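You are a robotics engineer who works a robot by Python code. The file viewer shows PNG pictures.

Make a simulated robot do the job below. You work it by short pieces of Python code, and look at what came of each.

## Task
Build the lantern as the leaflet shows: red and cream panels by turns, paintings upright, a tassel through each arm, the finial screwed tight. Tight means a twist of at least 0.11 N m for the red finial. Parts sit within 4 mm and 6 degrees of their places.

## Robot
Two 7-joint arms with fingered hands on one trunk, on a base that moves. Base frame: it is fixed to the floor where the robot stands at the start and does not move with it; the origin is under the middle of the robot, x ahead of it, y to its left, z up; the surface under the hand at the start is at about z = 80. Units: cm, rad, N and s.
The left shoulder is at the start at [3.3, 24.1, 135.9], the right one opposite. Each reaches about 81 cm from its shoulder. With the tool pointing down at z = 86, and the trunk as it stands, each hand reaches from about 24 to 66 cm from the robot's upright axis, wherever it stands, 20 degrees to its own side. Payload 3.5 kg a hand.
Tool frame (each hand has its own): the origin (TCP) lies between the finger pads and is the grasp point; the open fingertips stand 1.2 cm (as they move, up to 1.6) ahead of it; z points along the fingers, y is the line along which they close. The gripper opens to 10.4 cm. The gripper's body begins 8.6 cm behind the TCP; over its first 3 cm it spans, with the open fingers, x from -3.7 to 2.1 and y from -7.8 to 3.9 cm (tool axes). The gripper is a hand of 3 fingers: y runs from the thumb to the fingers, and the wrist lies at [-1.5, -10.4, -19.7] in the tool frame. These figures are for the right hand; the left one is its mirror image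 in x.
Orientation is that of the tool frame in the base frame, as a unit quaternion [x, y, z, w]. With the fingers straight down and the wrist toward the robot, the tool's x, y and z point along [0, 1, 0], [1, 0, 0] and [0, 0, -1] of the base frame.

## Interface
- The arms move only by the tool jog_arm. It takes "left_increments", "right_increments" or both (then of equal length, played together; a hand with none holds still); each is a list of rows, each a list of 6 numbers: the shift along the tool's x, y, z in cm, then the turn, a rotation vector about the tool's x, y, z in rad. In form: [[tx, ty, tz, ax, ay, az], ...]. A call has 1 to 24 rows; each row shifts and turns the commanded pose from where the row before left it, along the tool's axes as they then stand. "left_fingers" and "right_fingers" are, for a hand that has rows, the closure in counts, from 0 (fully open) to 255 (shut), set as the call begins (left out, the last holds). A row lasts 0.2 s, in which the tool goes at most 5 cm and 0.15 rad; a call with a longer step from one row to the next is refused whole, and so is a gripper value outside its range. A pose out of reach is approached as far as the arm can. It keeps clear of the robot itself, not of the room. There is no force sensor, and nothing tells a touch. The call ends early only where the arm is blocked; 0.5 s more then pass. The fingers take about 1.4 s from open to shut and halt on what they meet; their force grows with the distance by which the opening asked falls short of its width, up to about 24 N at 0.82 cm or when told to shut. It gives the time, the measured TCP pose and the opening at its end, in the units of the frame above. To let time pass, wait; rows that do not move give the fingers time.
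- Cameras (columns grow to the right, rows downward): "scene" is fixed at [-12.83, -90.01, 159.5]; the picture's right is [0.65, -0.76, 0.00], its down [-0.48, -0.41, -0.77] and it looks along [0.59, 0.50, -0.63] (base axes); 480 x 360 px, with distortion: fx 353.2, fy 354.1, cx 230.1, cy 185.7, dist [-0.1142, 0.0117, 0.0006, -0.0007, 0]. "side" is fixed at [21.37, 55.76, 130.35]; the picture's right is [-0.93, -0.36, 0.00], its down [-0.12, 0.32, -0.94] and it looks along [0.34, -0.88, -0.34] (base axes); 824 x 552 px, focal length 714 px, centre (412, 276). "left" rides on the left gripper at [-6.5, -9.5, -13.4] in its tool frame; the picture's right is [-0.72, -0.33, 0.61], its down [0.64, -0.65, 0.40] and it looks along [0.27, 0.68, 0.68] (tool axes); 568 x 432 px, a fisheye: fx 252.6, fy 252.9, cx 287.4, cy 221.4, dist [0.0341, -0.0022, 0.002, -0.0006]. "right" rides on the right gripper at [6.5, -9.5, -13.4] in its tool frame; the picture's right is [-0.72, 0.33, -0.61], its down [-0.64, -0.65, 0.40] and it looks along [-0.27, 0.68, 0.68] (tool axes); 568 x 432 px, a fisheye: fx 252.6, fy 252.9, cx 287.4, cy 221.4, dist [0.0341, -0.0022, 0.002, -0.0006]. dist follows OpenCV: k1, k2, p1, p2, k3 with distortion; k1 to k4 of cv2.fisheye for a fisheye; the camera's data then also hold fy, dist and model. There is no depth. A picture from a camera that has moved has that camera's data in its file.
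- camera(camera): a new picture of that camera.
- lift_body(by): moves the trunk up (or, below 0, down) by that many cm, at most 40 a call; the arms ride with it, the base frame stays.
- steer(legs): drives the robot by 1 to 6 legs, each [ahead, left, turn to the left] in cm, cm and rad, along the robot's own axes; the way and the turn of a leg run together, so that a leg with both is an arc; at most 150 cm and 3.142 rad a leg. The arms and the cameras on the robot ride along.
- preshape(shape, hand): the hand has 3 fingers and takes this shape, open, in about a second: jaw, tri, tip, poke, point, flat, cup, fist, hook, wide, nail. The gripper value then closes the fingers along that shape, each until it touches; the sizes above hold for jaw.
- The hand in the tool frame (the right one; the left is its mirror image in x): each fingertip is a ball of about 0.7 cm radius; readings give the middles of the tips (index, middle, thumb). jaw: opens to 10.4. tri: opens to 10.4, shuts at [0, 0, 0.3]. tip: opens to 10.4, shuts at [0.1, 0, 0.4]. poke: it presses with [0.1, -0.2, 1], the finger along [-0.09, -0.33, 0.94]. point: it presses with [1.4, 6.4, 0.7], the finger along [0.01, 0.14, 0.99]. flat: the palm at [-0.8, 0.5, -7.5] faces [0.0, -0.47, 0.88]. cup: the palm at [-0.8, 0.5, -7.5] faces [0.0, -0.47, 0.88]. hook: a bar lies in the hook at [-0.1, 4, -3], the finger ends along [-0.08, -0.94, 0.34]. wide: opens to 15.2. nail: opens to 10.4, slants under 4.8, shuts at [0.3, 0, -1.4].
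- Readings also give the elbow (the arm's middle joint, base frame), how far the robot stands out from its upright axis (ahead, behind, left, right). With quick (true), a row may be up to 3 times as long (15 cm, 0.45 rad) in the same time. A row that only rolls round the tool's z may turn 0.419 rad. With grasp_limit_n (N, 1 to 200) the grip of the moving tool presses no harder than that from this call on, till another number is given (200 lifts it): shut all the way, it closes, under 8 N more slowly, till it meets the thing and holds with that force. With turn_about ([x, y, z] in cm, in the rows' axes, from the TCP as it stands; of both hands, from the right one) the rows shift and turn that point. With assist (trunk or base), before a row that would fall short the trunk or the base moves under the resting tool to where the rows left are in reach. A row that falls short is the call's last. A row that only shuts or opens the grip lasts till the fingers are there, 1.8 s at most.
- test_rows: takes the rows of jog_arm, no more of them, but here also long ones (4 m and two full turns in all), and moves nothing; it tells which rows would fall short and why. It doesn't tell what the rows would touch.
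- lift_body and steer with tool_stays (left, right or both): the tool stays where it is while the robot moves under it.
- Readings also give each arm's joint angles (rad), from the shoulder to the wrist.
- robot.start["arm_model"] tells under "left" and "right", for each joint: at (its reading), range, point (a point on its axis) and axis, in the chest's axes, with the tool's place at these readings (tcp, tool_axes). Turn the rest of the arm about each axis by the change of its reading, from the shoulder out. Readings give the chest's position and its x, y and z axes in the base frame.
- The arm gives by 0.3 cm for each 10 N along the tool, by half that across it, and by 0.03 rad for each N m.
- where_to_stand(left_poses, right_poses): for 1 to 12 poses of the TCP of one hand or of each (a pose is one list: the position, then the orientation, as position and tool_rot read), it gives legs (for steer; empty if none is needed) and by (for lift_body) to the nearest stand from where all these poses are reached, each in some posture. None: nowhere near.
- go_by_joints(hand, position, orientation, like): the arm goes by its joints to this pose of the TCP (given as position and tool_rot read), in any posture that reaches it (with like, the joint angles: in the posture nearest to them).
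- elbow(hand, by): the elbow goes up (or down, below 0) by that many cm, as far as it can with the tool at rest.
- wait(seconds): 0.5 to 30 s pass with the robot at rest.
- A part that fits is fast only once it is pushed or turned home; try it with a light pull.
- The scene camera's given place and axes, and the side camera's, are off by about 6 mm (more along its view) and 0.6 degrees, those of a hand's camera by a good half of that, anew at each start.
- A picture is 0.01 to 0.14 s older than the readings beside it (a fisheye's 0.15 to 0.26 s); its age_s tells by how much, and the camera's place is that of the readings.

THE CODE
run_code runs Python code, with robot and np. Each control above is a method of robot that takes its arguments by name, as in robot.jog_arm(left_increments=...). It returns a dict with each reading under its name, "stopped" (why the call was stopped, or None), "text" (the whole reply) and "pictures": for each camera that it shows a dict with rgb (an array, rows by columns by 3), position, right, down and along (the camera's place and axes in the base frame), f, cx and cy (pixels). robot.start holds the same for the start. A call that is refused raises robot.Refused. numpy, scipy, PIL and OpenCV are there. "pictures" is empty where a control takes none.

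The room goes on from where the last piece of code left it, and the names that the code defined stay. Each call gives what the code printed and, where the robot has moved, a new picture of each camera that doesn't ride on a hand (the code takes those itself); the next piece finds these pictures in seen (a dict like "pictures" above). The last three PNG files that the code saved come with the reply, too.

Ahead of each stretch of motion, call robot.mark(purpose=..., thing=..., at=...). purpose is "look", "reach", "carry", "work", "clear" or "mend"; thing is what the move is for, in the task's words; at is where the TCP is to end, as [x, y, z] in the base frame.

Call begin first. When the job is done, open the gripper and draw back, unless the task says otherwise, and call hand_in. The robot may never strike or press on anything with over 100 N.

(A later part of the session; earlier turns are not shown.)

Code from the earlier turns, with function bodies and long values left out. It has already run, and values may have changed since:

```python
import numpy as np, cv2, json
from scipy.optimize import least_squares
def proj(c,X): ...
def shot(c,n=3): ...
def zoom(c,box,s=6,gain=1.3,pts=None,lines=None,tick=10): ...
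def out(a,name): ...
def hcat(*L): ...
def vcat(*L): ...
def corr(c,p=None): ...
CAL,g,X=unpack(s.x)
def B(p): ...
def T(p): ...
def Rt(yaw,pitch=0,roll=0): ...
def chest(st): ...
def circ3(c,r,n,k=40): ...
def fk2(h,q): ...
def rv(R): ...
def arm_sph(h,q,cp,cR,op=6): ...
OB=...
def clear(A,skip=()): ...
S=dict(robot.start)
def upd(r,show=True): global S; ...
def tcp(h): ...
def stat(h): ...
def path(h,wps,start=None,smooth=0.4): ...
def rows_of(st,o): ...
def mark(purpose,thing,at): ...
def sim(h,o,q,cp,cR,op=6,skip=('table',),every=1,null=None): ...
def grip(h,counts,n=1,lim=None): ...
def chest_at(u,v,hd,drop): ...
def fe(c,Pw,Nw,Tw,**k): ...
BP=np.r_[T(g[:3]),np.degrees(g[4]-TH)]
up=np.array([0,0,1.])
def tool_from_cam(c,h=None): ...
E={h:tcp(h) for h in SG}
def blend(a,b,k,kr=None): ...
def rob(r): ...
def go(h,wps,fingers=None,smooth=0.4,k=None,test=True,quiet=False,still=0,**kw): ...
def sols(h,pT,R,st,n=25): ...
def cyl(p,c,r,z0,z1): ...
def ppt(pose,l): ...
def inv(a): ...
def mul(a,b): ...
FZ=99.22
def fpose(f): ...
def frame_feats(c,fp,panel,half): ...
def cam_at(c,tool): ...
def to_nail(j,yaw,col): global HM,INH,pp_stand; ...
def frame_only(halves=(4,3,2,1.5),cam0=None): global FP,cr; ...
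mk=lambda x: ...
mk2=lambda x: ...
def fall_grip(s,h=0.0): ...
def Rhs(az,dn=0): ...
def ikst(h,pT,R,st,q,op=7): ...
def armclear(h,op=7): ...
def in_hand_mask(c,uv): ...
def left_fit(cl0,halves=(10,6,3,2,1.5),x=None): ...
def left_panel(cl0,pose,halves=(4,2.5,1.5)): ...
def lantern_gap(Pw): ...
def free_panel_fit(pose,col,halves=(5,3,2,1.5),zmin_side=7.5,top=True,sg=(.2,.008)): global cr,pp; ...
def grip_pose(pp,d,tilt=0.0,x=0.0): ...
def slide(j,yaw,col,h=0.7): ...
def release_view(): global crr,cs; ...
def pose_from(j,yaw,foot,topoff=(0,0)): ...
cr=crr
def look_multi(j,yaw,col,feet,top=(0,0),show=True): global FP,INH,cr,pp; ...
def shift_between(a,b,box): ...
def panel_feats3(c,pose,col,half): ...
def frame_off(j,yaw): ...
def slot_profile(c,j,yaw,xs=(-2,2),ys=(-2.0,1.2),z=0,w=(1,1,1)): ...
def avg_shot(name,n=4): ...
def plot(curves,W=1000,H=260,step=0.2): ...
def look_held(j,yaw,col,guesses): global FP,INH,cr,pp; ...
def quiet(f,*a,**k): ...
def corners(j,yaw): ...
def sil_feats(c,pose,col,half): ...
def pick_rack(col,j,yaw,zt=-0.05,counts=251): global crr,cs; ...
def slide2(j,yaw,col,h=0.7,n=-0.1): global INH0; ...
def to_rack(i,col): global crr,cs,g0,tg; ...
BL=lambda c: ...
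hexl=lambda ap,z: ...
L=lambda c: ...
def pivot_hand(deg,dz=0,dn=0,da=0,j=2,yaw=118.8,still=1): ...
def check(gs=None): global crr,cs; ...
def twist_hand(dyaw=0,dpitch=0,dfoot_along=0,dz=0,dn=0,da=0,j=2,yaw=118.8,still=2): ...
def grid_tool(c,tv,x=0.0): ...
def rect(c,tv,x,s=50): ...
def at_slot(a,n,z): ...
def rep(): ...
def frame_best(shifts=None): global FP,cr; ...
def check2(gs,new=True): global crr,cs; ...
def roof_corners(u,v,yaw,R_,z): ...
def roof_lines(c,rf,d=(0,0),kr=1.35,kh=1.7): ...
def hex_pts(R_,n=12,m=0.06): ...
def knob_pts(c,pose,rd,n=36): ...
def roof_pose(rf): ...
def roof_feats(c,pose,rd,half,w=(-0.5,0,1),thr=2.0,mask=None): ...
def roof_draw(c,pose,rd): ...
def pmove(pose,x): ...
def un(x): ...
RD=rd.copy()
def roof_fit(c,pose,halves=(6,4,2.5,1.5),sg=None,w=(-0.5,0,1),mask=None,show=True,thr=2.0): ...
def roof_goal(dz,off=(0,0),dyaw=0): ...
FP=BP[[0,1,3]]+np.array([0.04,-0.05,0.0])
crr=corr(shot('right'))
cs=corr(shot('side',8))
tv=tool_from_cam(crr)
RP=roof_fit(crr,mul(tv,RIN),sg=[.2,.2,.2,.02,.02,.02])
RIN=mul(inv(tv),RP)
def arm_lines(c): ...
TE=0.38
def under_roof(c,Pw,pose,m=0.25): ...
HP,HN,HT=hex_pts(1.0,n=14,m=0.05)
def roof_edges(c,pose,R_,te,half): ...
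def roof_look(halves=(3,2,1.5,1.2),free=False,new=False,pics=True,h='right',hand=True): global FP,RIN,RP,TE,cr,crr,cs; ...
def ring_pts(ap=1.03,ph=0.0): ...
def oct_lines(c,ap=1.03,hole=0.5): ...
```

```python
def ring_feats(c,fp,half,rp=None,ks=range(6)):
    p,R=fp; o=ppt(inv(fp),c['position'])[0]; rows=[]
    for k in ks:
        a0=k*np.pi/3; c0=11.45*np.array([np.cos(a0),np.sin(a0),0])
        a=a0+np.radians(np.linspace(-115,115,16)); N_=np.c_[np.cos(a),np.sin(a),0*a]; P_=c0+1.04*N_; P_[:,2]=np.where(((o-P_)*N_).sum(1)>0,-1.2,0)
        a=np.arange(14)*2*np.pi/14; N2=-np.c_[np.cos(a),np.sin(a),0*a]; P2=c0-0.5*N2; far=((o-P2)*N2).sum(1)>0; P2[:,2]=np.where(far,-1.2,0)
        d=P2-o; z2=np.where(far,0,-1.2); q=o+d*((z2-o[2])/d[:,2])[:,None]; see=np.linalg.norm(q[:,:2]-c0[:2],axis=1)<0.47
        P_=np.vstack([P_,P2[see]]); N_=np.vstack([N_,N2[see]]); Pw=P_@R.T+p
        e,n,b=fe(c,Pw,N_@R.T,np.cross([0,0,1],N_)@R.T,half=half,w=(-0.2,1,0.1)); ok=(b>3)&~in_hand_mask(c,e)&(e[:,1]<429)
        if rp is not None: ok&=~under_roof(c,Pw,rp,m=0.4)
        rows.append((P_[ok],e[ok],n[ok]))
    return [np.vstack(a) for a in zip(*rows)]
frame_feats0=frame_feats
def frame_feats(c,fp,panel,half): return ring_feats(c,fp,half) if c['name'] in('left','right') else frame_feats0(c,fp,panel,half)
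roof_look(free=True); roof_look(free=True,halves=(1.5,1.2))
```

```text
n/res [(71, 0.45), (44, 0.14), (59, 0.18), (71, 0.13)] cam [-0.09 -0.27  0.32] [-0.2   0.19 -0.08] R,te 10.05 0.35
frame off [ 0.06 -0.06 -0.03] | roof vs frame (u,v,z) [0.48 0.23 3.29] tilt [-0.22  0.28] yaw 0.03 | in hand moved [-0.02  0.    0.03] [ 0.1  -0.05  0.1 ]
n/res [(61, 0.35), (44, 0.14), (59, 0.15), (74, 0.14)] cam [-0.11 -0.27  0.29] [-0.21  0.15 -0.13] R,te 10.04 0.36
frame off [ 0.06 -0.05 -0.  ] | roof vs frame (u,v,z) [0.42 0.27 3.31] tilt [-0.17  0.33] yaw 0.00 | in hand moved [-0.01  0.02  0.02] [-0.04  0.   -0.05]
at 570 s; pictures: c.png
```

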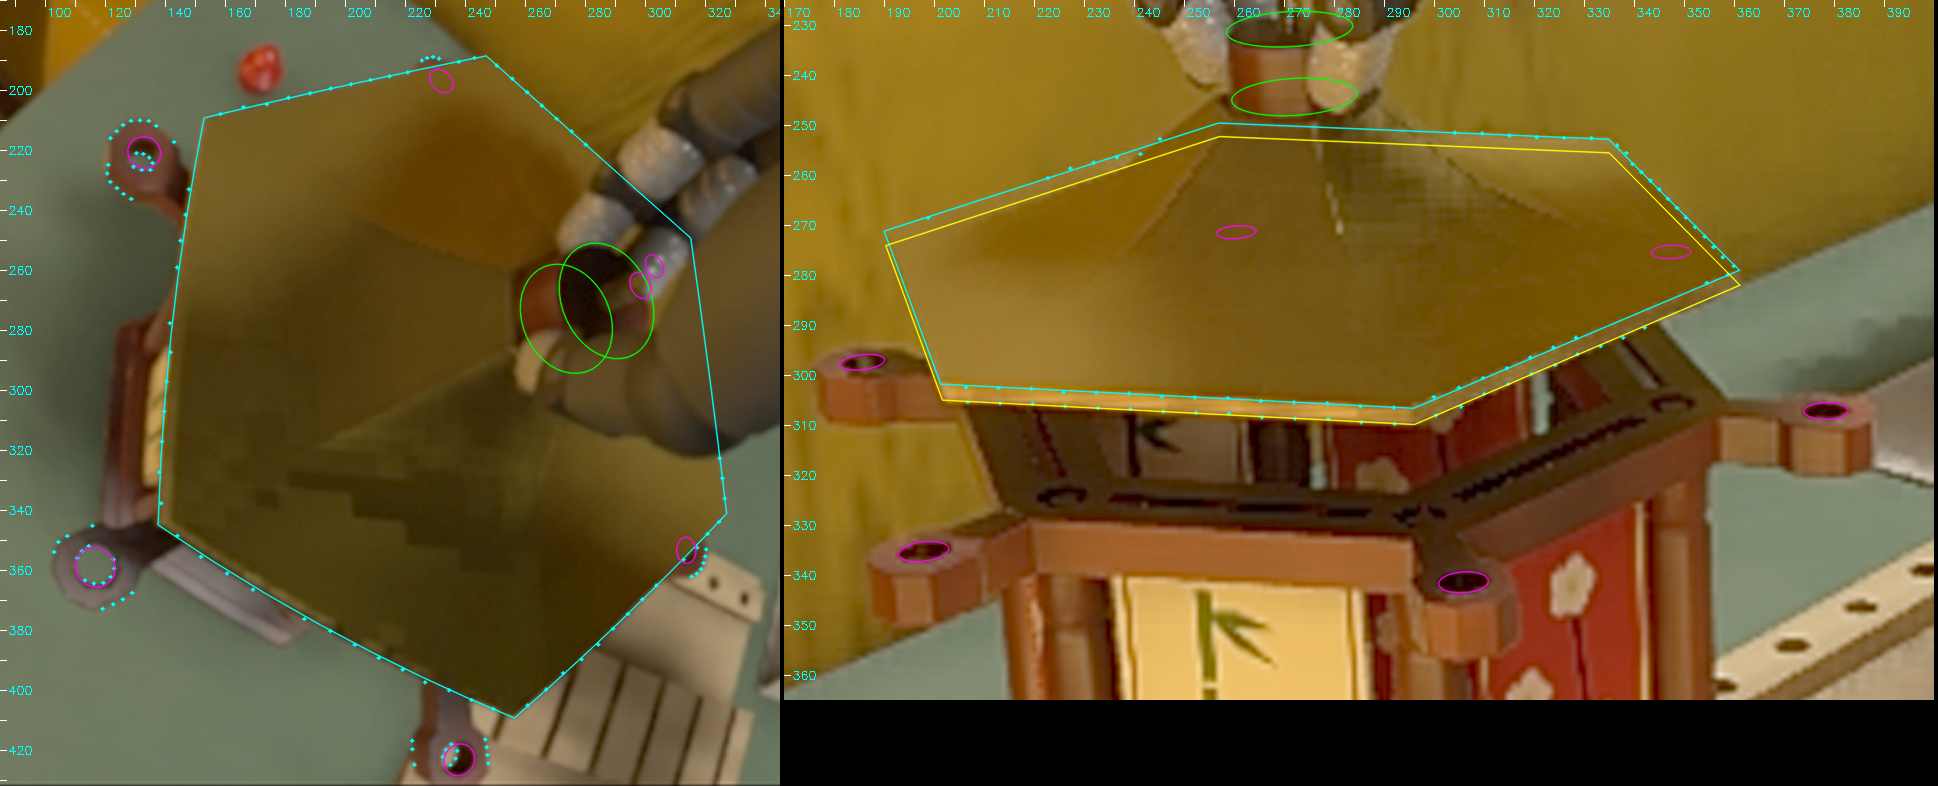

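```python
def roof_go(goal,speed=0.8,still=2,pre=None):
    tv=tool_from_cam(cr); E['right']=tv; g=mul(goal,inv(RIN)); W=[] if pre is None else [(T(g[0])+[0,0,pre],g[1],speed,0.03)]
    return go('right',W+[(T(g[0]),g[1],speed,0.03)],smooth=0.2,still=still,k=0)
roof_go(roof_goal(1.5))
roof_look(new=True,halves=(4,3,2,1.5,1.2))
```

```text
right t=571.2 aim [ 63.58   7.56 105.73] read-aim [-0.42 -0.11  0.07] [ 0.02 -0.14 -0.16] w 2.23 q [ 1.61  0.5  -1.38  1.88  0.88 -1.8   1.59] elb [ 52.98 -21.34 120.91]
n/res [(71, 0.34), (48, 0.15), (62, 0.15), (67, 0.11)] cam [-0.18 -0.07  0.22] [0.07 0.15 0.01] R,te 10.04 0.36
frame off [ 0.04 -0.07 -0.05] | roof vs frame (u,v,z) [-0.05 -0.03  1.35] tilt [-0.21  0.24] yaw -0.11 | in hand moved [ 0.01  0.02 -0.02] [-0.2   0.31 -0.12]
at 571 s; pictures: scene, side, c.png
```

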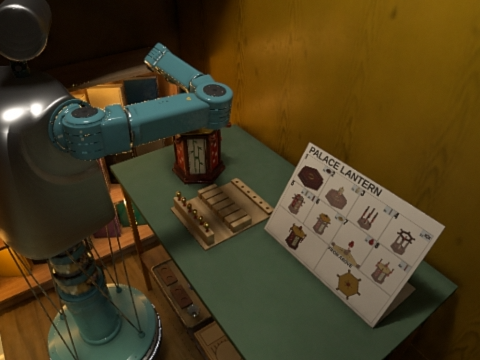

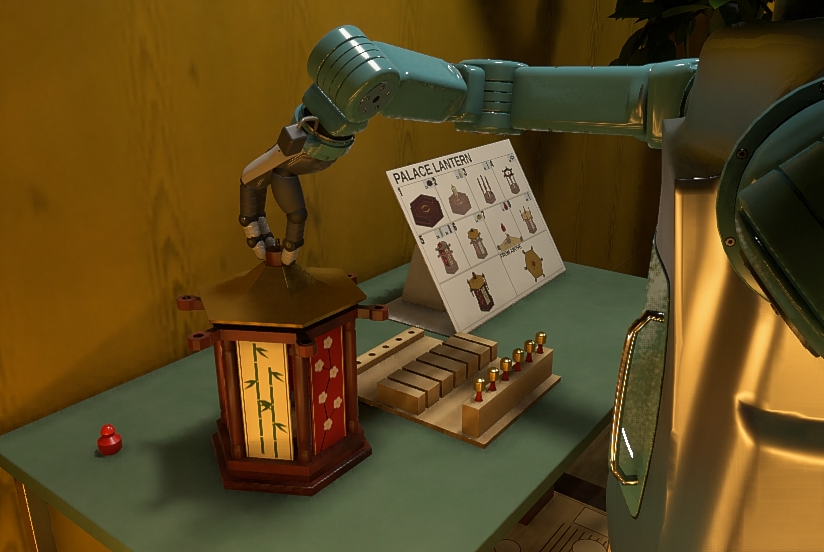

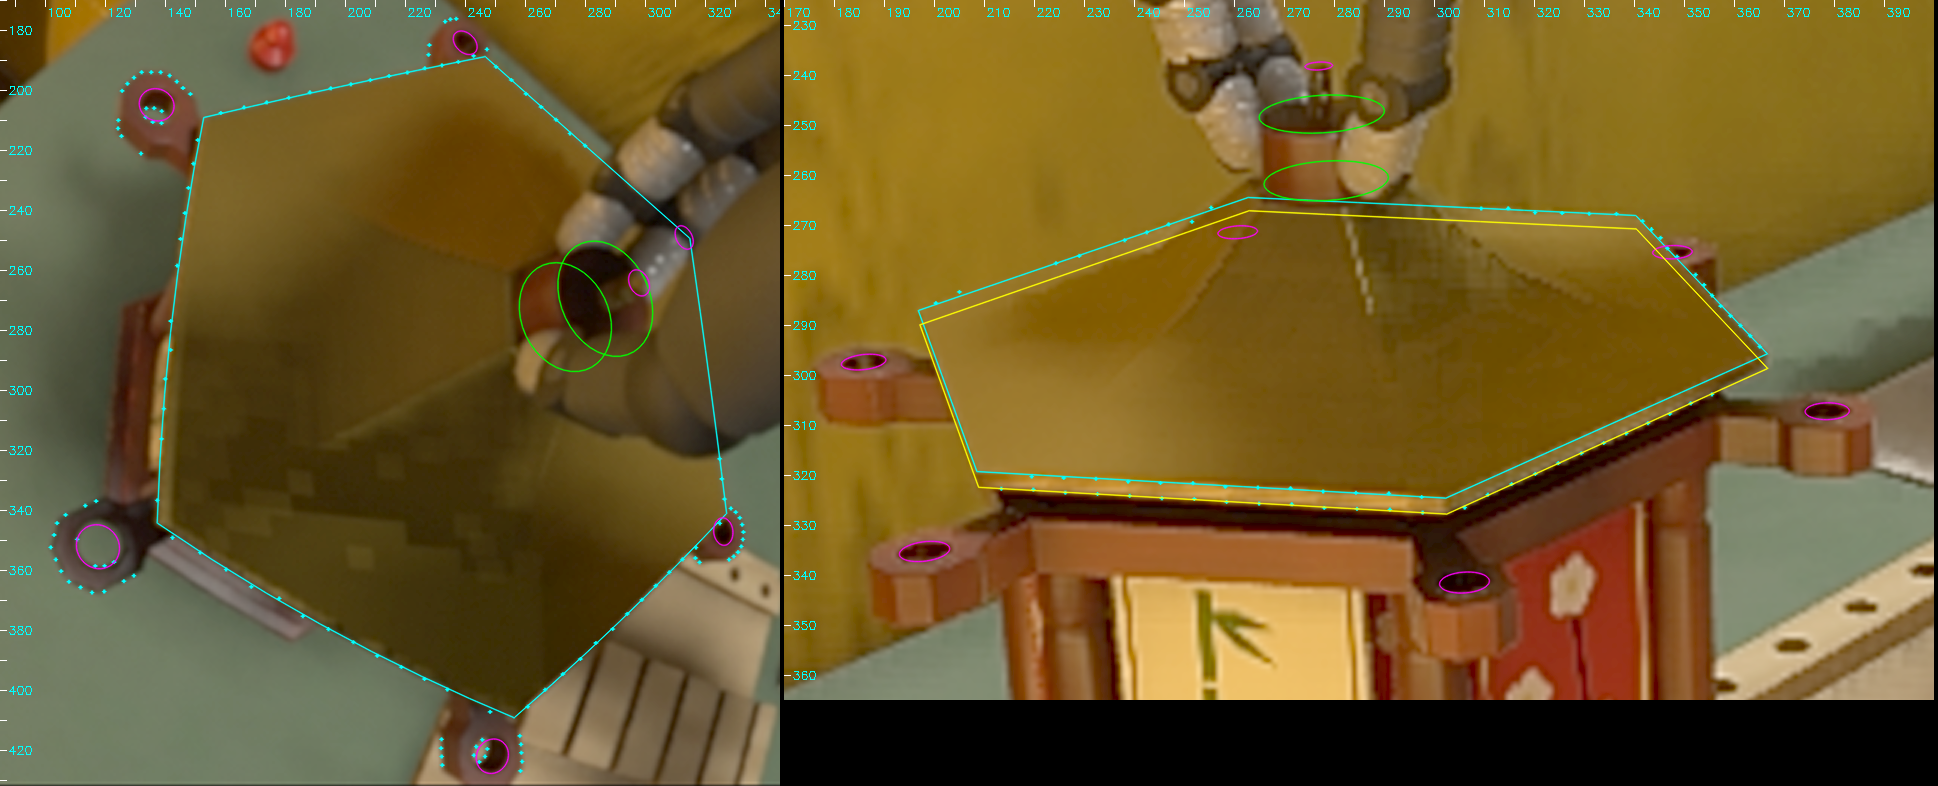

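```python
roof_go(roof_goal(0.78),speed=0.25,still=1)
roof_look(new=True,halves=(4,3,2,1.5,1.2)); print(S['right_fingertips'])
```

```text
right t=572.3 aim [ 63.52   7.51 105.03] read-aim [-0.19 -0.04  0.22] [ 0.17  0.62 -0.13] w 2.23 q [ 1.6   0.51 -1.38  1.87  0.87 -1.79  1.59] elb [ 53.08 -21.54 120.51]
n/res [(79, 0.44), (53, 0.13), (58, 0.16), (78, 0.15)] cam [-0.12 -0.12  0.17] [0.12 0.05 0.07] R,te 10.04 0.36
frame off [ 0.03 -0.06 -0.07] | roof vs frame (u,v,z) [-0.   -0.01  0.8 ] tilt [0.3  0.09] yaw -0.38 | in hand moved [-0.01  0.03 -0.02] [-0.11 -0.04 -0.28]
[[0.57, 1.66, 0.38], [-1.13, 1.74, 0.27], [0.04, -1.82, 0.32]]
at 572 s; pictures: scene, side, c.png
```

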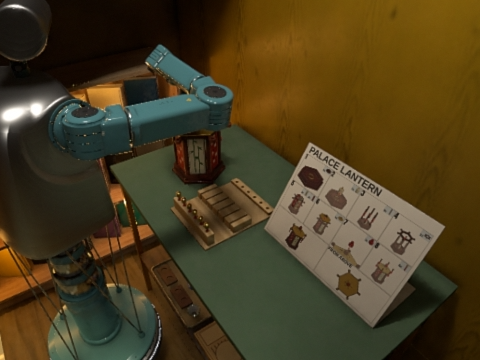

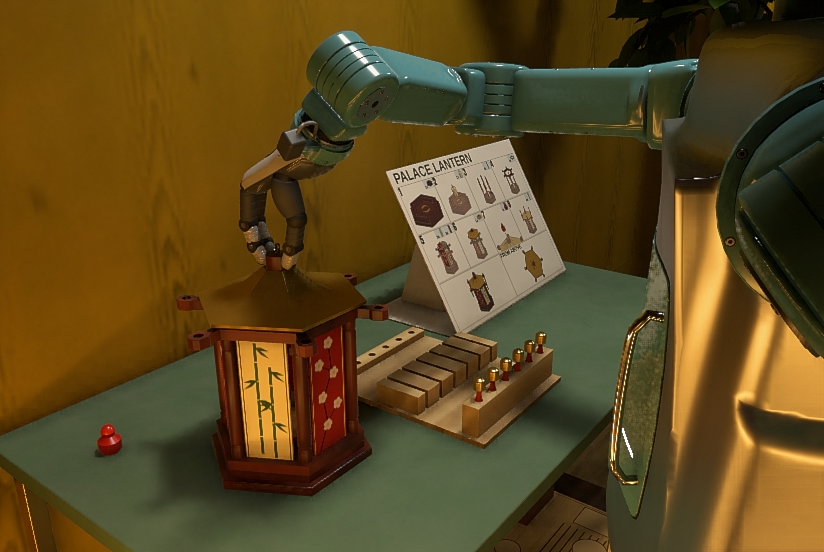

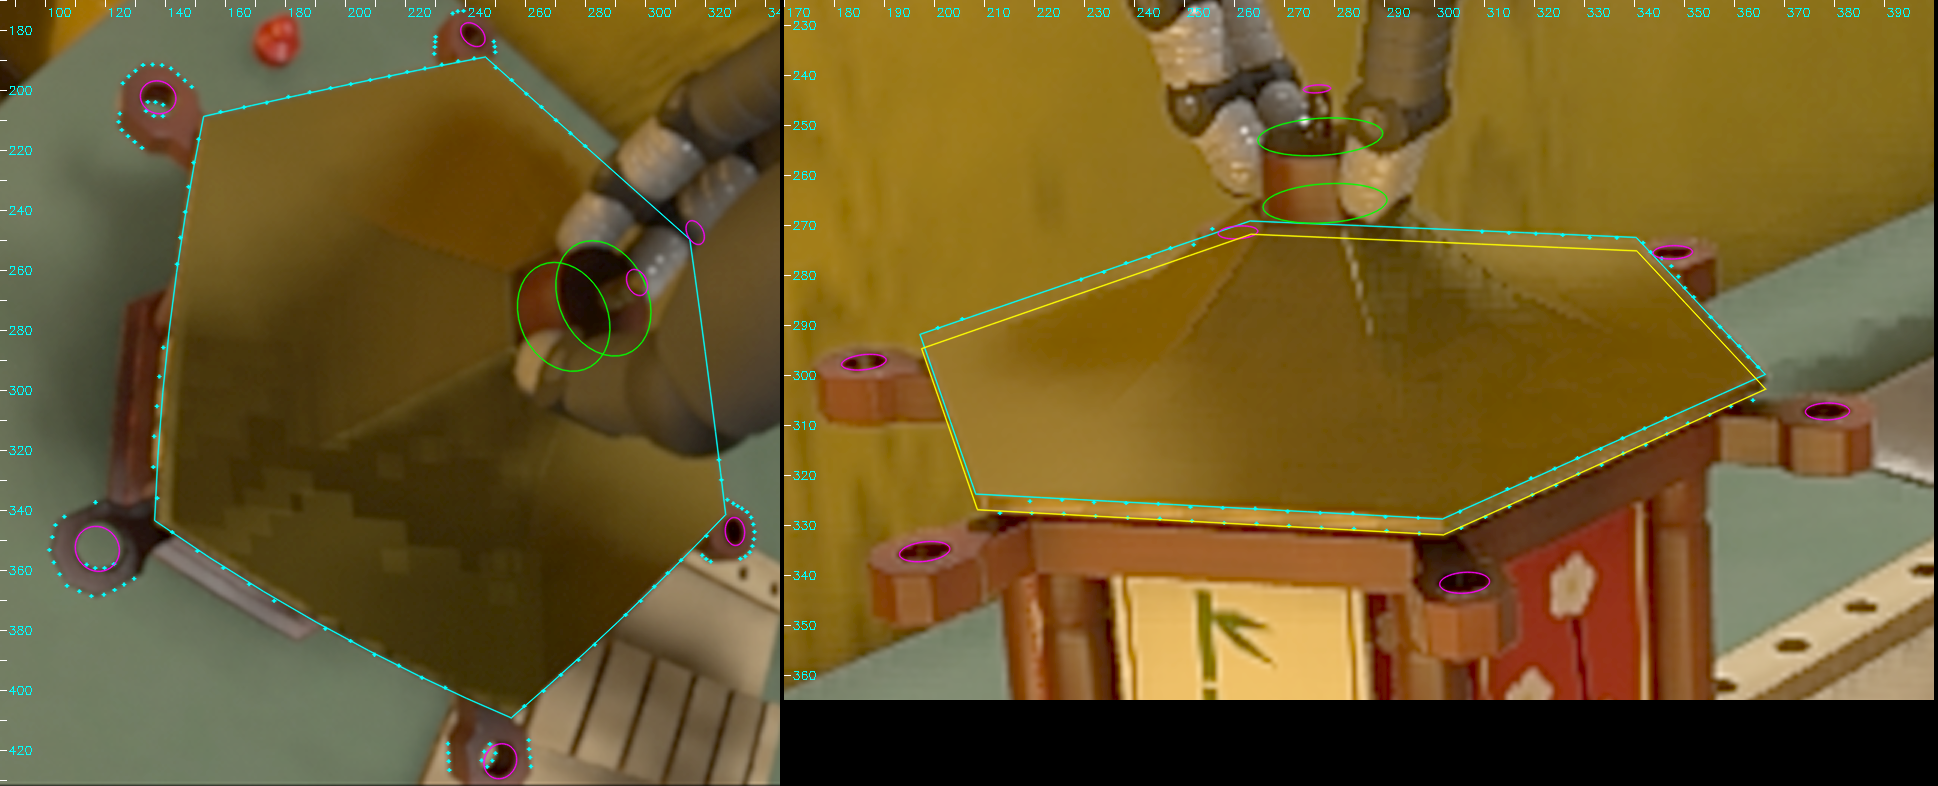

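```python
roof_go(roof_goal(0.22),speed=0.25,still=1)
roof_look(new=True,halves=(4,3,2,1.5,1.2)); print(S['right_fingertips'])
```

```text
right t=573.4 aim [ 63.52   7.48 104.49] read-aim [-0.25  0.06  0.35] [-0.01  0.49 -0.4 ] w 2.23 q [ 1.59  0.51 -1.39  1.87  0.86 -1.78  1.59] elb [ 52.82 -21.26 120.32]
n/res [(76, 0.39), (65, 0.19), (60, 0.16), (67, 0.17)] cam [-0.13 -0.15  0.28] [0.15 0.06 0.03] R,te 10.04 0.36
frame off [ 0.05 -0.07 -0.1 ] | roof vs frame (u,v,z) [ 0.03 -0.03  0.39] tilt [-0.08 -0.  ] yaw -0.16 | in hand moved [ 0.02 -0.03  0.05] [-0.03 -0.29  0.17]
[[0.57, 1.66, 0.38], [-1.13, 1.74, 0.27], [0.04, -1.82, 0.32]]
at 573 s; pictures: scene, side, c.png
```

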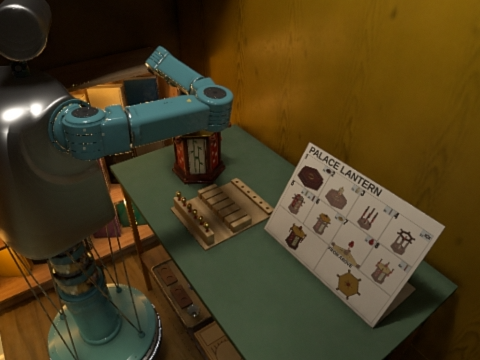

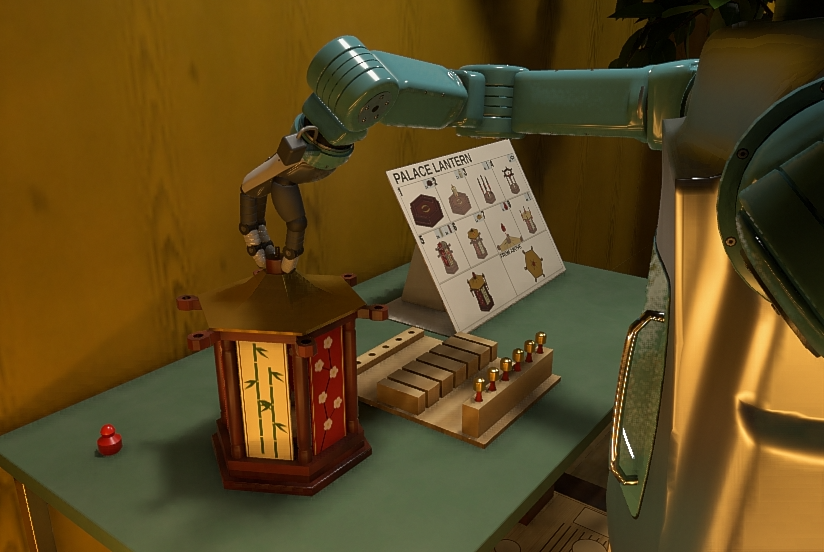

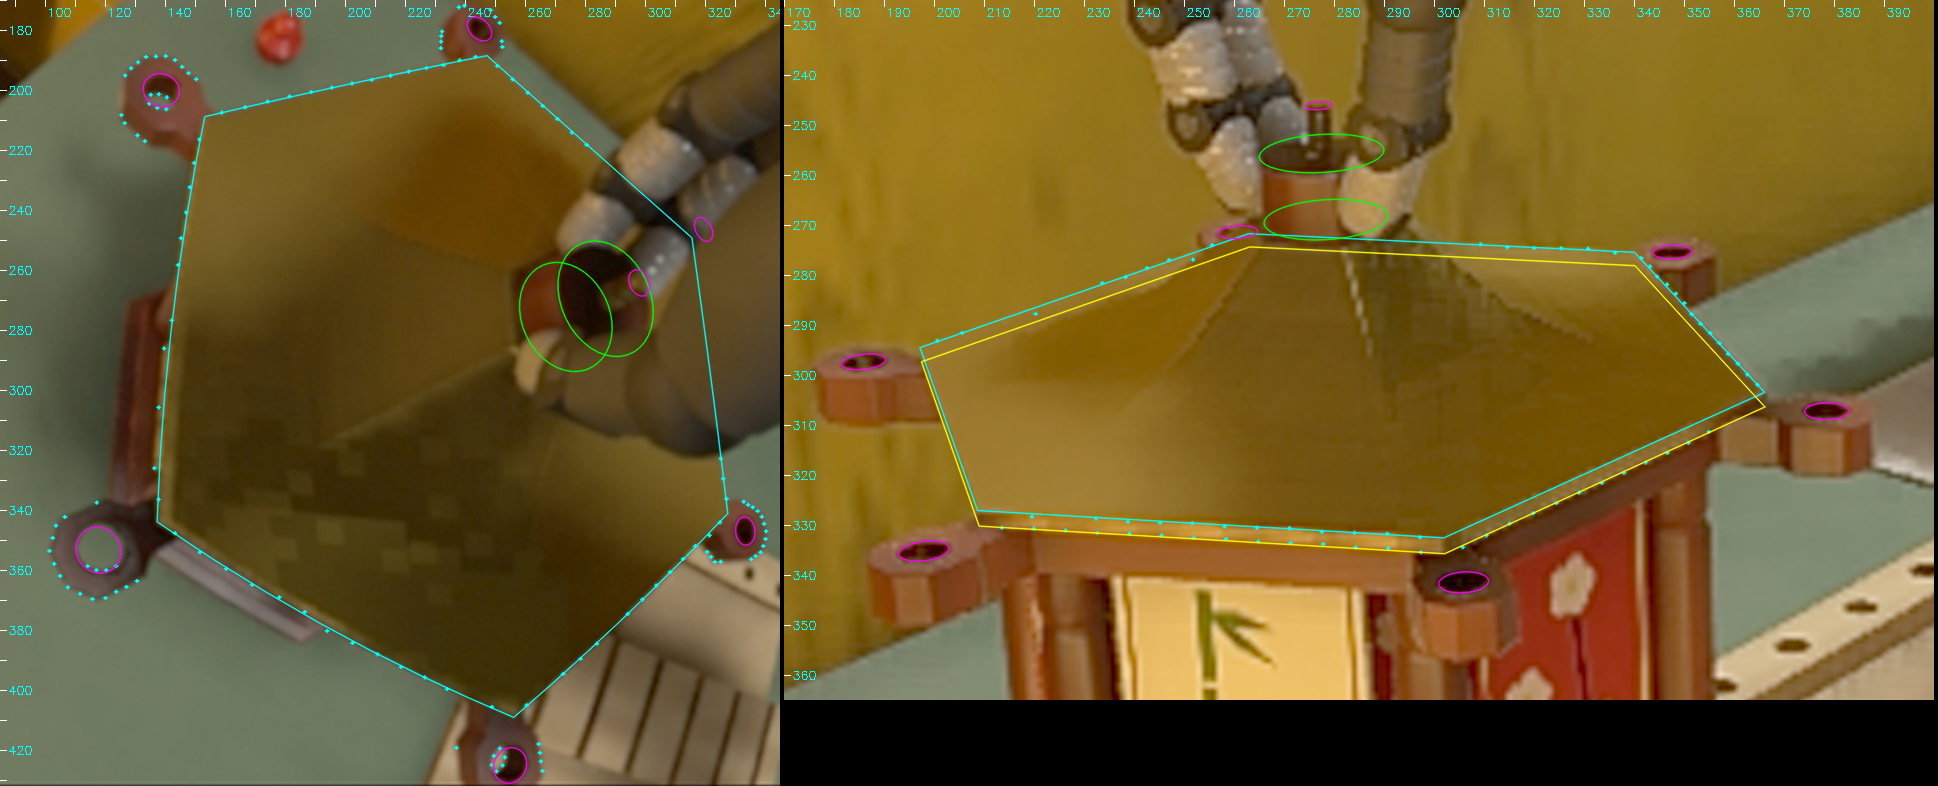

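```python
cs=corr(shot('side',16)); cl=corr(shot('left',8))
out(hcat(zoom(cs,(88,418,132,462),18,1.2),zoom(cl,(455,150,485,180),24,1.3)),'c.png')
for h in ('left','right'):
    q=np.array(S[h+'_joint angles']); p,R,pts,ax=fk2(h,q); print(h,'axis7 in tool',R.T@ax[6],'pt',R.T@(pts[6]-p),'pt6',R.T@(pts[5]-p),'nearest to tcp',R.T@((pts[6]-p)-ax[6]*((pts[6]-p)@ax[6])))
print(X['fin'],T(X['fin']),proj(cs,X['fin']),np.linalg.norm(X['fin']-cs['position']))
print(robot.start['arm_model']['left'])
```

```text
left axis7 in tool [ 0.  -0.6 -0.8] pt [  1.51  -7.13 -15.34] pt6 [  1.5  -10.45 -19.73] nearest to tcp [ 1.51  2.82 -2.13]
right axis7 in tool [0.  0.6 0.8] pt [ -1.51  -7.13 -15.34] pt6 [ -1.51 -10.44 -19.72] nearest to tcp [-1.51  2.83 -2.13]
[83.6  -0.87 82.44] [81.01 20.66 82.44] [[107.7  430.53]] 96.95025886767762
{'at': [1.14651, -0.17907, -0.64804, 1.41197, 0.14992, -1.88356, 0.7025], 'range': [[-1.15192, 2.96706], [-0.40143, 2.56563], [-2.56563, 2.56563], [0.03491, 2.51327], [-2.86234, 2.86234], [-2.00713, 2.00713], [-3.00197, 3.00197]], 'point': [[2.0, 17.35, 0.0], [2.0, 24.05, 0.0], [10.11, 22.44, -3.67], [29.71, 16.98, -10.0], [35.44, 11.26, -5.29], [42.42, -0.37, 7.9], [45.9, -0.37, 3.64]], 'axis': [[0.0, -1.0, 0.0], [0.4117, 0.0, 0.9113], [-0.8968, 0.178, 0.4051], [-0.3779, -0.7845, -0.4917], [-0.3692, 0.6147, -0.697], [-0.5004, -0.7635, -0.4083], [-0.6315, -0.0007, 0.7753]], 'slides': [False, False, False, False, False, False, False], 'tcp': [53.61, -1.87, -11.42], 'tool_axes': [[-0.0008, 1.0, 0.0003], [0.9993, 0.0008, 0.0378], [0.0378, 0.0003, -0.9993]]}
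at 573 s; pictures: c.png
```

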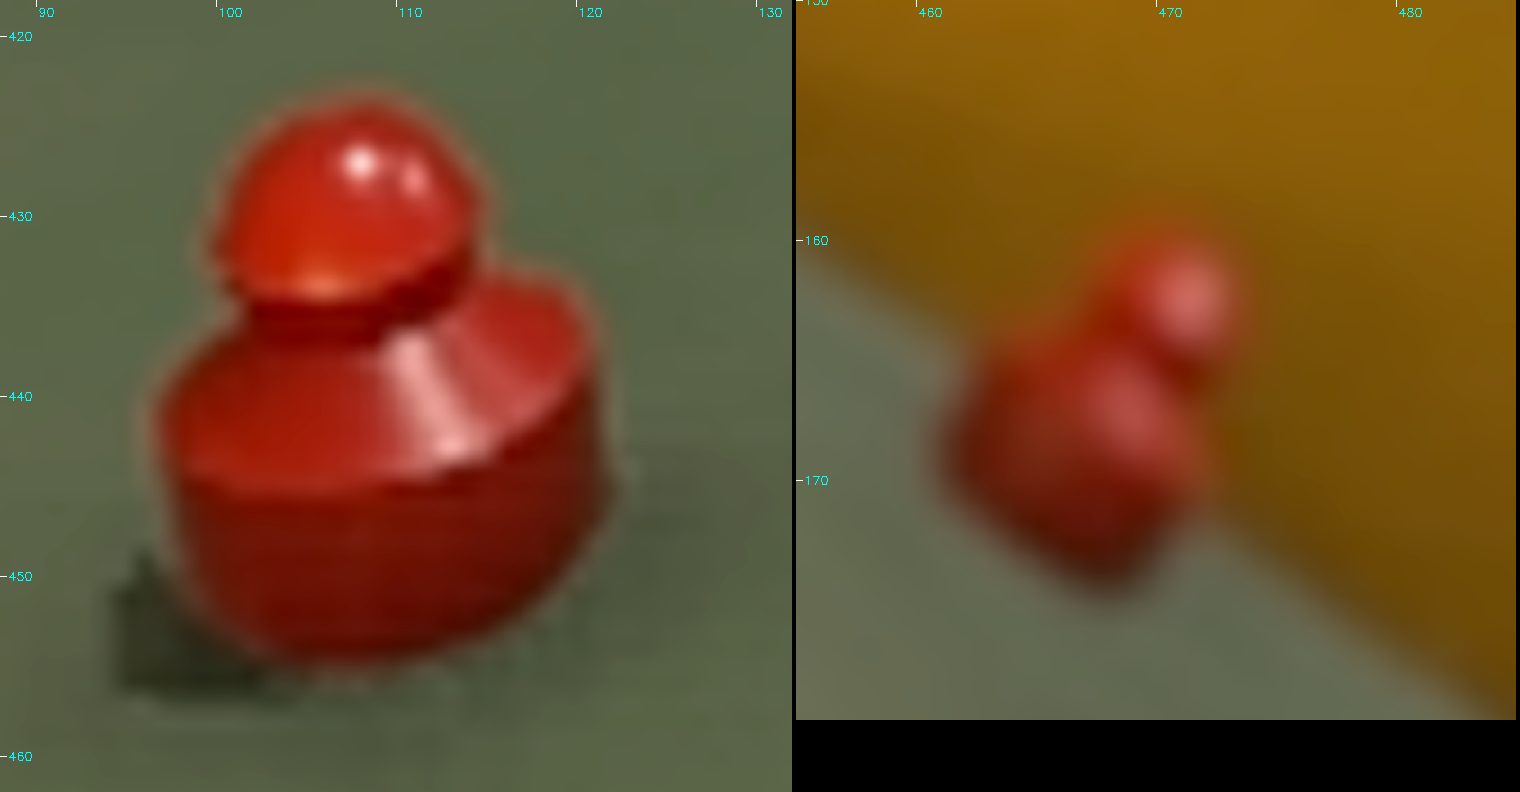

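```python
def rev_lines(c,p,ax,prof_):
    return [proj(c,circ3(p+ax*z,r,ax)) for z,r in prof_]
# side view: rim points of the cylinder's top and foot, ball
def f(x):
    p=B([x[0],x[1],79.72]); r=[]
    def near(c,z,rad,pts):
        uv=proj(c,circ3(p+up*z,rad,up,720)); return [np.min(np.linalg.norm(uv-q,axis=1)) for q in np.array(pts)]
    r+=near(cs,x[3],x[2],[(96.8,442),(100,444.8),(105,445.3),(110,444.6),(115,442.8),(119,439.7),(120.6,436),(117,433)])
    r+=near(cs,0,x[4],[(99.5,451.5),(103,454),(107,455),(112,454.2),(117,451.8),(121,447.5)])
    r+=near(cs,x[5],x[6],[(99.7,432),(103,434.3),(107,434.4),(111,433),(114.8,429.5)])
    r+=list((np.array(x[:2])-[81.0,20.66])/0.4); return np.array(r)
s=least_squares(f,[81,20.66,1.45,1.5,1.4,2.7,0.9]); print(s.x,np.round(s.fun,1))
def sweep(h,pT,st,yaws,q0=None,pitch=0,verbose=True,op=4):
    cp,cR=chest_at(*st); res=[]
    for y in yaws:
        ss=[x for x in sols(h,np.array(pT),Rt(y,pitch),st,n=14) if x[0]>0.03]
        best=None
        for m,q,e,b in ss:
            A=arm_sph(h,q,cp,cR,op); c=clear(A[14:],('table','roof')); g=min(v[0] for v in c.values())
            if g>2 and b>17 and (best is None or m>best[0]): best=(m,q,e,b,g)
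        res.append(best)
        if verbose: print('  yaw',y,None if best is None else ('m %.2f'%best[0],best[1],best[2],'body %.0f gap %.0f'%best[3:]))
    return res
for st in [(9.3,0,-15,13.5),(9.3,0,-15,0)]:
    print(st); sweep('left',(63.45,7.2,106),st,range(120,-200,-30))
```

```text
[81.15 20.64  1.38  1.47  1.23  2.65  0.86] [ 0.2  0.1  0.1  0.1  0.1  0.2  0.   0.2  0.2  0.4  0.2  0.2  0.2  0.   0.   0.1  0.1  0.1  0.   0.4 -0.1]
(9.3, 0, -15, 13.5)
  yaw 120 None
  yaw 90 ('m 0.05', array([ 2.05,  0.34, -1.98,  1.44, -1.41,  1.95, -0.34]), array([ 50.65,  21.78, 131.09]), 'body 40 gap 23')
  yaw 60 None
  yaw 30 ('m 0.38', array([ 2.12,  0.62, -1.96,  1.97, -1.88,  1.63, -1.06]), array([ 49.08,  30.2 , 131.85]), 'body 40 gap 23')
  yaw 0 ('m 0.42', array([ 1.85,  0.86, -1.63,  2.09, -2.1 ,  1.53, -1.63]), array([ 48.01,  36.23, 125.38]), 'body 40 gap 19')
  yaw -30 ('m 0.41', array([ 1.14,  0.82, -0.73,  2.07,  0.97, -1.6 ,  0.66]), array([ 46.07,  36.58, 112.37]), 'body 41 gap 13')
  yaw -60 ('m 0.10', array([-1.05,  2.13,  1.19,  1.91,  1.7 , -0.82,  0.08]), array([ 44.56,  40.51, 128.21]), 'body 43 gap 19')
  yaw -90 ('m 0.48', array([ 1.49,  0.92, -1.16,  1.65, -1.31,  1.29,  2.52]), array([ 46.95,  37.99, 119.1 ]), 'body 47 gap 14')
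  yaw -120 ('m 0.38', array([ 1.49,  0.73, -1.1 ,  1.36,  1.96, -1.63, -1.17]), array([ 49.45,  33.1 , 118.54]), 'body 46 gap 18')
  yaw -150 ('m 0.32', array([ 1.92,  0.56, -1.89,  1.08, -0.69,  1.68,  1.27]), array([ 50.87,  27.82, 127.37]), 'body 44 gap 21')
  yaw -180 ('m 0.14', array([ 2.03,  0.31, -2.25,  0.9 , -0.55,  1.86,  0.69]), array([ 50.94,  21.07, 130.07]), 'body 40 gap 21')
(9.3, 0, -15, 0)
  yaw 120 None
  yaw 90 ('m 0.04', array([ 1.47,  0.29, -1.69,  1.18, -1.9 ,  1.96, -0.44]), array([ 48.42,  20.58, 131.39]), 'body 38 gap 23')
  yaw 60 ('m 0.22', array([ 1.54,  0.42, -1.81,  1.51,  1.1 , -1.79,  2.42]), array([ 48.63,  24.53, 133.37]), 'body 40 gap 23')
  yaw 30 ('m 0.17', array([ 0.51, -0.1 , -0.22,  1.77,  2.6 ,  1.84, -2.37]), array([ 33.22,  14.87, 110.54]), 'body 22 gap 14')
  yaw 0 ('m 0.61', array([ 1.39,  0.79, -1.64,  1.9 ,  0.7 , -1.34,  1.53]), array([ 45.5 ,  35.2 , 130.76]), 'body 40 gap 23')
  yaw -30 ('m 0.64', array([ 0.78,  0.76, -0.81,  1.87,  0.71, -1.27,  0.57]), array([ 40.11,  36.66, 120.14]), 'body 41 gap 16')
  yaw -60 ('m 0.81', array([ 1.25,  0.93, -1.42,  1.7 ,  1.36, -0.82, -0.03]), array([ 42.86,  39.2 , 129.29]), 'body 43 gap 20')
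  yaw -90 ('m 0.54', array([ 0.82,  0.58, -0.55,  1.42, -1.81,  1.47,  2.26]), array([ 41.88,  32.05, 119.21]), 'body 39 gap 19')
  yaw -120 ('m 0.61', array([ 1.32,  0.63, -1.38,  1.06, -1.13,  1.39,  1.64]), array([ 46.81,  30.81, 129.07]), 'body 42 gap 22')
  yaw -150 ('m 0.41', array([ 1.58,  0.33, -2.09,  0.65, -0.6 ,  1.6 ,  0.95]), array([ 48.73,  21.98, 133.7 ]), 'body 39 gap 22')
  yaw -180 None
at 573 s; pictures: none, as the robot has not moved
```

```python
FIN=dict(c=np.array([81.15,20.64]),r=1.38,h=1.47,zb=2.65,rb=0.86)
mark('clear','roof',[57,-1,112])
grip('right',150,n=1)
roof_look(new=True,hand=False,pics=False); E['right']=tool_from_cam(cr)
OB['lantern']=lambda p:np.minimum(cyl(p,BP[:2],10.1,79,99.7),np.minimum(cyl(p,BP[:2],5,79,101.2),cyl(p,BP[:2],1.6,79,106))); OB.pop('roof',None)
E['left']=tcp('left')
e=E['right']
WR=[(T(e[0])+[0,0,4.2],e[1],1.6),(np.array([57,-1,111]),Rt(15,28,0),2.0,0.1)]
Rl=Rt(-42,3,0)
WL=[(np.array([26.5,35.5,91]),blend((e[0],E['left'][1]),(e[0],Rl),0.25)[1],4.2,0.13),(np.array([40,34,99]),blend((e[0],E['left'][1]),(e[0],Rl),0.6)[1],4,0.13),(np.array([64,31,99]),Rl,4.2,0.13)]
cp,cR=chest(S)
for h,W in (('right',WR),('left',WL)):
    st,o=path(h,W,start=E[h]); print(h,len(o)); q=sim(h,o,np.array(S[h+'_joint angles']),cp,cR,op=5,every=2,skip=())
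    print(robot.test_rows(**{h+'_increments':rows_of(st,o)})['text'][:300])
for hd in (19.5,5,-10,-25): ikst('left',np.array([64,31,99]),Rl,(9.22,1.37,hd,13.5),q,5)
ikst('left',np.array([81.15,20.64,81.3]),Rl,(9.22,1.37,-25,13.5),q,5)
```

```text
right t=574.8 width 4.26 [[0.56, 2.83, 0.38], [-1.06, 2.8, 0.34], [-0.01, -2.85, 0.32]]
n/res [(74, 0.39), (65, 0.16), (63, 0.16), (67, 0.18)] cam [-0.04 -0.17  0.29] [ 0.05  0.01 -0.05] R,te 10.04 0.36
frame off [ 0.05 -0.08 -0.11] | roof vs frame (u,v,z) [ 0.01 -0.02  0.39] tilt [-0.02 -0.01] yaw -0.29 | in hand moved [-0.03  0.    0.  ] [ 0.01  0.05 -0.15]
right 11
0 [ 63.55   7.52 104.81] e0.00 [ 1.59  0.51 -1.39  1.87  0.86 -1.78  1.58] elb z 120.1 lantern (0.7, 12)
2 [ 63.53   7.5  107.22] e0.00 [ 1.63  0.5  -1.36  1.86  0.9  -1.81  1.56] elb z 121.4 lantern (1.0, 12)
4 [ 62.38   6.   109.04] e0.00 [ 1.66  0.57 -1.35  2.01  0.87 -1.83  1.58] elb z 122.0 lantern (2.3, 7)
6 [ 60.19   3.15 109.84] e0.00 [ 1.66  0.71 -1.38  2.29  0.75 -1.83  1.61] elb z 122.0 lantern (3.8, 7)
8 [ 58.02   0.33 110.63] e0.44 [ 1.65  0.84 -1.43  2.51  0.59 -1.81  1.62] elb z 121.8 lantern (6.5, 7)
10 [ 57.  -1. 111.] e4.58 [ 1.64  0.92 -1.45  2.51  0.49 -1.8   1.61] elb z 121.6 lantern (8.5, 7)
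right hand would fall short: row 9, 10, 11 (row 9: joint 4 at its end (1 is at the shoulder); short by 0.3 cm and 0.017 rad; the last pose is in reach with the trunk moved by 10.0 cm; with assist the robot looks for a place from which the rows are in reach)
right fingertips at the last pose, as now 
left 17
0 [27.91 35.24 75.61] e0.00 [-0.64  0.03  0.32  1.85  1.74 -0.53 -0.51] elb z 98.2 table (9.2, 12)
2 [27.26 35.36 82.73] e0.01 [-0.77  0.21  0.33  2.13  1.57 -0.52 -0.27] elb z 101.4 table (9.8, 7)
4 [27.35 35.4  90.29] e0.00 [-0.84  0.39  0.45  2.39  1.43 -0.61 -0.04] elb z 104.3 shelf (8.1, 0)
6 [31.78 34.91 94.13] e0.01 [-0.64  0.61  0.43  2.46  1.24 -0.75  0.19] elb z 102.8 shelf (6.7, 0)
8 [37.04 34.33 97.25] e0.01 [-0.26  0.85  0.23  2.41  1.18 -0.9   0.31] elb z 103.0 shelf (2.4, 14)
10 [43.6  33.55 98.98] e0.01 [ 0.32  0.93 -0.22  2.23  1.21 -1.02  0.25] elb z 104.6 shelf (-2.0, 14)
12 [51.76 32.53 99.  ] e0.00 [ 0.76  0.72 -0.52  1.9   1.21 -1.19 -0.  ] elb z 104.8 shelf (-0.5, 14)
14 [59.93 31.51 99.  ] e0.01 [ 1.07  0.47 -0.7   1.46  1.22 -1.29 -0.33] elb z 107.9 shelf (3.2, 14)
16 [64. 31. 99.] e0.00 [ 1.21  0.33 -0.76  1.17  1.22 -1.31 -0.54] elb z 110.7 shelf (6.4, 14)
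every row is in reach
left fingertips at the last pose, as now bent (base frame): [[71.9, 9.5, 98.9], [73.2, 10.4, 98.9], [67.4, 17.4, 98.5]]
(9.22, 1.37, 19.5, 13.5) [64 31 99] e0.01 [ 1.22  0.34 -0.75  1.19  1.22 -1.31 -0.53] elb [ 29.71  42.72 110.55] shelf (6.2, 14)
(9.22, 1.37, 5, 13.5) [64 31 99] e0.01 [ 1.    0.75 -0.6   1.56  1.27 -1.3  -0.36] elb [ 30.96  46.81 109.05] shelf (2.0, 14)
(9.22, 1.37, -10, 13.5) [64 31 99] e0.01 [ 0.54  1.25 -0.31  1.81  1.48 -1.07 -0.25] elb [ 31.09  50.75 113.94] shelf (1.0, 14)
(9.22, 1.37, -25, 13.5) [64 31 99] e0.00 [ 0.77  1.98 -1.09  1.96  2.15 -0.43 -0.58] elb [ 33.06  48.45 130.78] arms (7.8, 6)
(9.22, 1.37, -25, 13.5) [81.2 20.6 81.3] e0.00 [ 0.71  0.84 -0.47  0.98  1.36 -0.83 -0.65] elb [ 46.67  34.38 106.07] lantern (4.1, 13)
at 575 s; pictures: scene, side
```

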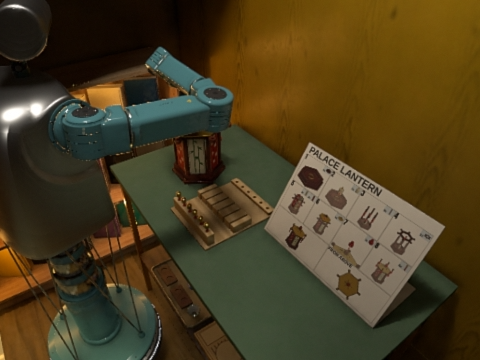

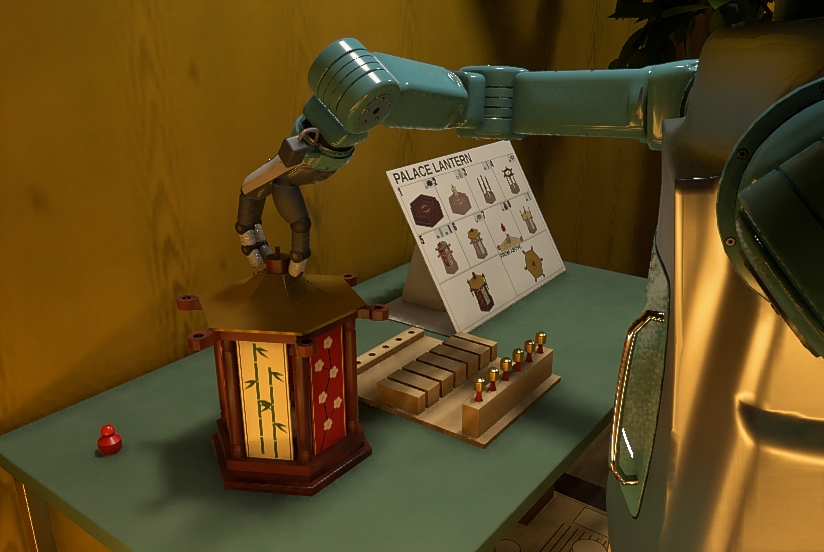

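```python
mark('clear','roof',[63.5,7.5,118])
def lift(by,**kw):
    p0={h:tcp(h) for h in ('left','right')}
    upd(robot.lift_body(by=by,**kw))
    for h in ('left','right'):
        m=tcp(h); E[h]=(E[h][0]+m[0]-p0[h][0],m[1]@p0[h][1].T@E[h][1]); stat(h)
lift(13.5)
E['left']=tcp('left'); e=E['left']
Rl=Rt(-42,2,0)
WL=[(np.array([27,35.5,94]),blend(e,(e[0],Rl),0.15)[1],3.5,0.135),(np.array([40,32,102]),blend(e,(e[0],Rl),0.55)[1],4,0.135),(np.array([63,29,102]),Rl,4.4,0.135)]
cp,cR=chest(S); st,o=path('left',WL,start=e); print(len(o)); q=sim('left',o,np.array(S['left_joint angles']),cp,cR,op=5,every=2,skip=())
print(robot.test_rows(left_increments=rows_of(st,o))['text'][:300])
for hd in (19.5,5,-10,-25): q=ikst('left',np.array([63,29,102]),Rl,(9.22,1.37,hd,0),q,5)
q=ikst('left',np.array([81.15,20.64,101]),Rl,(9.22,1.37,-25,0),q,5)
q=ikst('left',np.array([81.15,20.64,87]),Rl,(9.22,1.37,-25,14),q,5)
q=ikst('left',np.array([81.15,20.64,81.3]),Rl,(9.22,1.37,-25,14),q,5)
cs_roof=corr(shot('side',8))
```

```text
left t=577.0 T [28.21 35.22 87.95] ypr [ 54.83   0.07 -59.94] w 7.82 q [-0.59 -0.03  0.36  1.77  1.63 -0.57 -0.45] elb [-10.63  20.22 109.8 ]
right t=577.0 T [ 63.36   7.43 117.89] ypr [-1.04  1.17 -0.16] w 4.27 q [ 1.16  0.34 -0.93  1.76  0.47 -1.95  1.22] elb [ 48.39 -18.67 124.68]
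17
0 [28.07 35.25 88.68] e0.00 [-0.6  -0.01  0.35  1.8   1.6  -0.58 -0.42] elb z 110.1 shelf (11.7, 4)
2 [27.61 35.34 92.98] e0.00 [-0.66  0.12  0.34  1.97  1.49 -0.63 -0.32] elb z 111.4 shelf (10.3, 0)
4 [30.73 34.49 96.3 ] e0.00 [-0.58  0.25  0.28  2.09  1.29 -0.71 -0.18] elb z 110.7 shelf (8.8, 0)
6 [35.1  33.32 98.98] e0.00 [-0.4   0.36  0.18  2.13  1.1  -0.85 -0.07] elb z 109.3 shelf (8.4, 0)
8 [ 39.7   32.17 101.42] e0.00 [-0.14  0.45  0.03  2.1   1.01 -1.01 -0.04] elb z 108.8 shelf (9.8, 0)
10 [ 46.03  31.21 102.  ] e0.00 [ 0.19  0.46 -0.18  1.91  0.98 -1.12 -0.14] elb z 109.5 shelf (8.8, 15)
12 [ 52.9   30.32 102.  ] e0.00 [ 0.52  0.39 -0.38  1.6   0.98 -1.19 -0.33] elb z 112.1 shelf (9.0, 14)
14 [ 59.72  29.43 102.  ] e0.01 [ 0.82  0.24 -0.53  1.18  0.99 -1.22 -0.61] elb z 116.7 arms (7.0, 7)
16 [ 63.  29. 102.] e0.00 [ 0.98  0.13 -0.57  0.88  1.   -1.2  -0.79] elb z 120.3 arms (6.3, 7)
every row is in reach
left fingertips at the last pose, as now bent (base frame): [[70.2, 7.8, 101.9], [71.6, 8.7, 101.9], [65.7, 15.7, 101.6]]
(9.22, 1.37, 19.5, 0) [ 63  29 102] e0.00 [ 0.99  0.13 -0.57  0.86  1.01 -1.19 -0.8 ] elb [ 27.81  35.93 120.49] arms (6.3, 7)
(9.22, 1.37, 5, 0) [ 63  29 102] e0.00 [ 0.73  0.49 -0.43  1.33  1.03 -1.24 -0.58] elb [ 28.3   40.38 116.63] arms (6.3, 7)
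(9.22, 1.37, -10, 0) [ 63  29 102] e0.01 [ 0.34  0.83 -0.16  1.64  1.13 -1.17 -0.42] elb [ 28.99  44.52 116.95] arms (6.3, 7)
(9.22, 1.37, -25, 0) [ 63  29 102] e0.00 [-0.41  1.01  0.43  1.84  1.28 -0.98 -0.35] elb [ 29.49  47.27 121.14] arms (6.3, 7)
(9.22, 1.37, -25, 0) [ 81.2  20.6 101. ] e0.00 [ 0.78  0.78 -0.38  0.92  1.19 -1.02 -0.61] elb [ 46.21  33.23 121.38] arms (9.2, 7)
(9.22, 1.37, -25, 14) [81.2 20.6 87. ] e0.00 [ 0.7   0.88 -0.32  1.15  1.21 -1.02 -0.51] elb [ 46.61  35.46 106.37] arms (3.4, 13)
(9.22, 1.37, -25, 14) [81.2 20.6 81.3] e0.00 [ 0.68  0.79 -0.33  0.99  1.23 -0.92 -0.64] elb [ 46.52  33.55 104.6 ] lantern (4.1, 13)
at 577 s; pictures: scene, side
```

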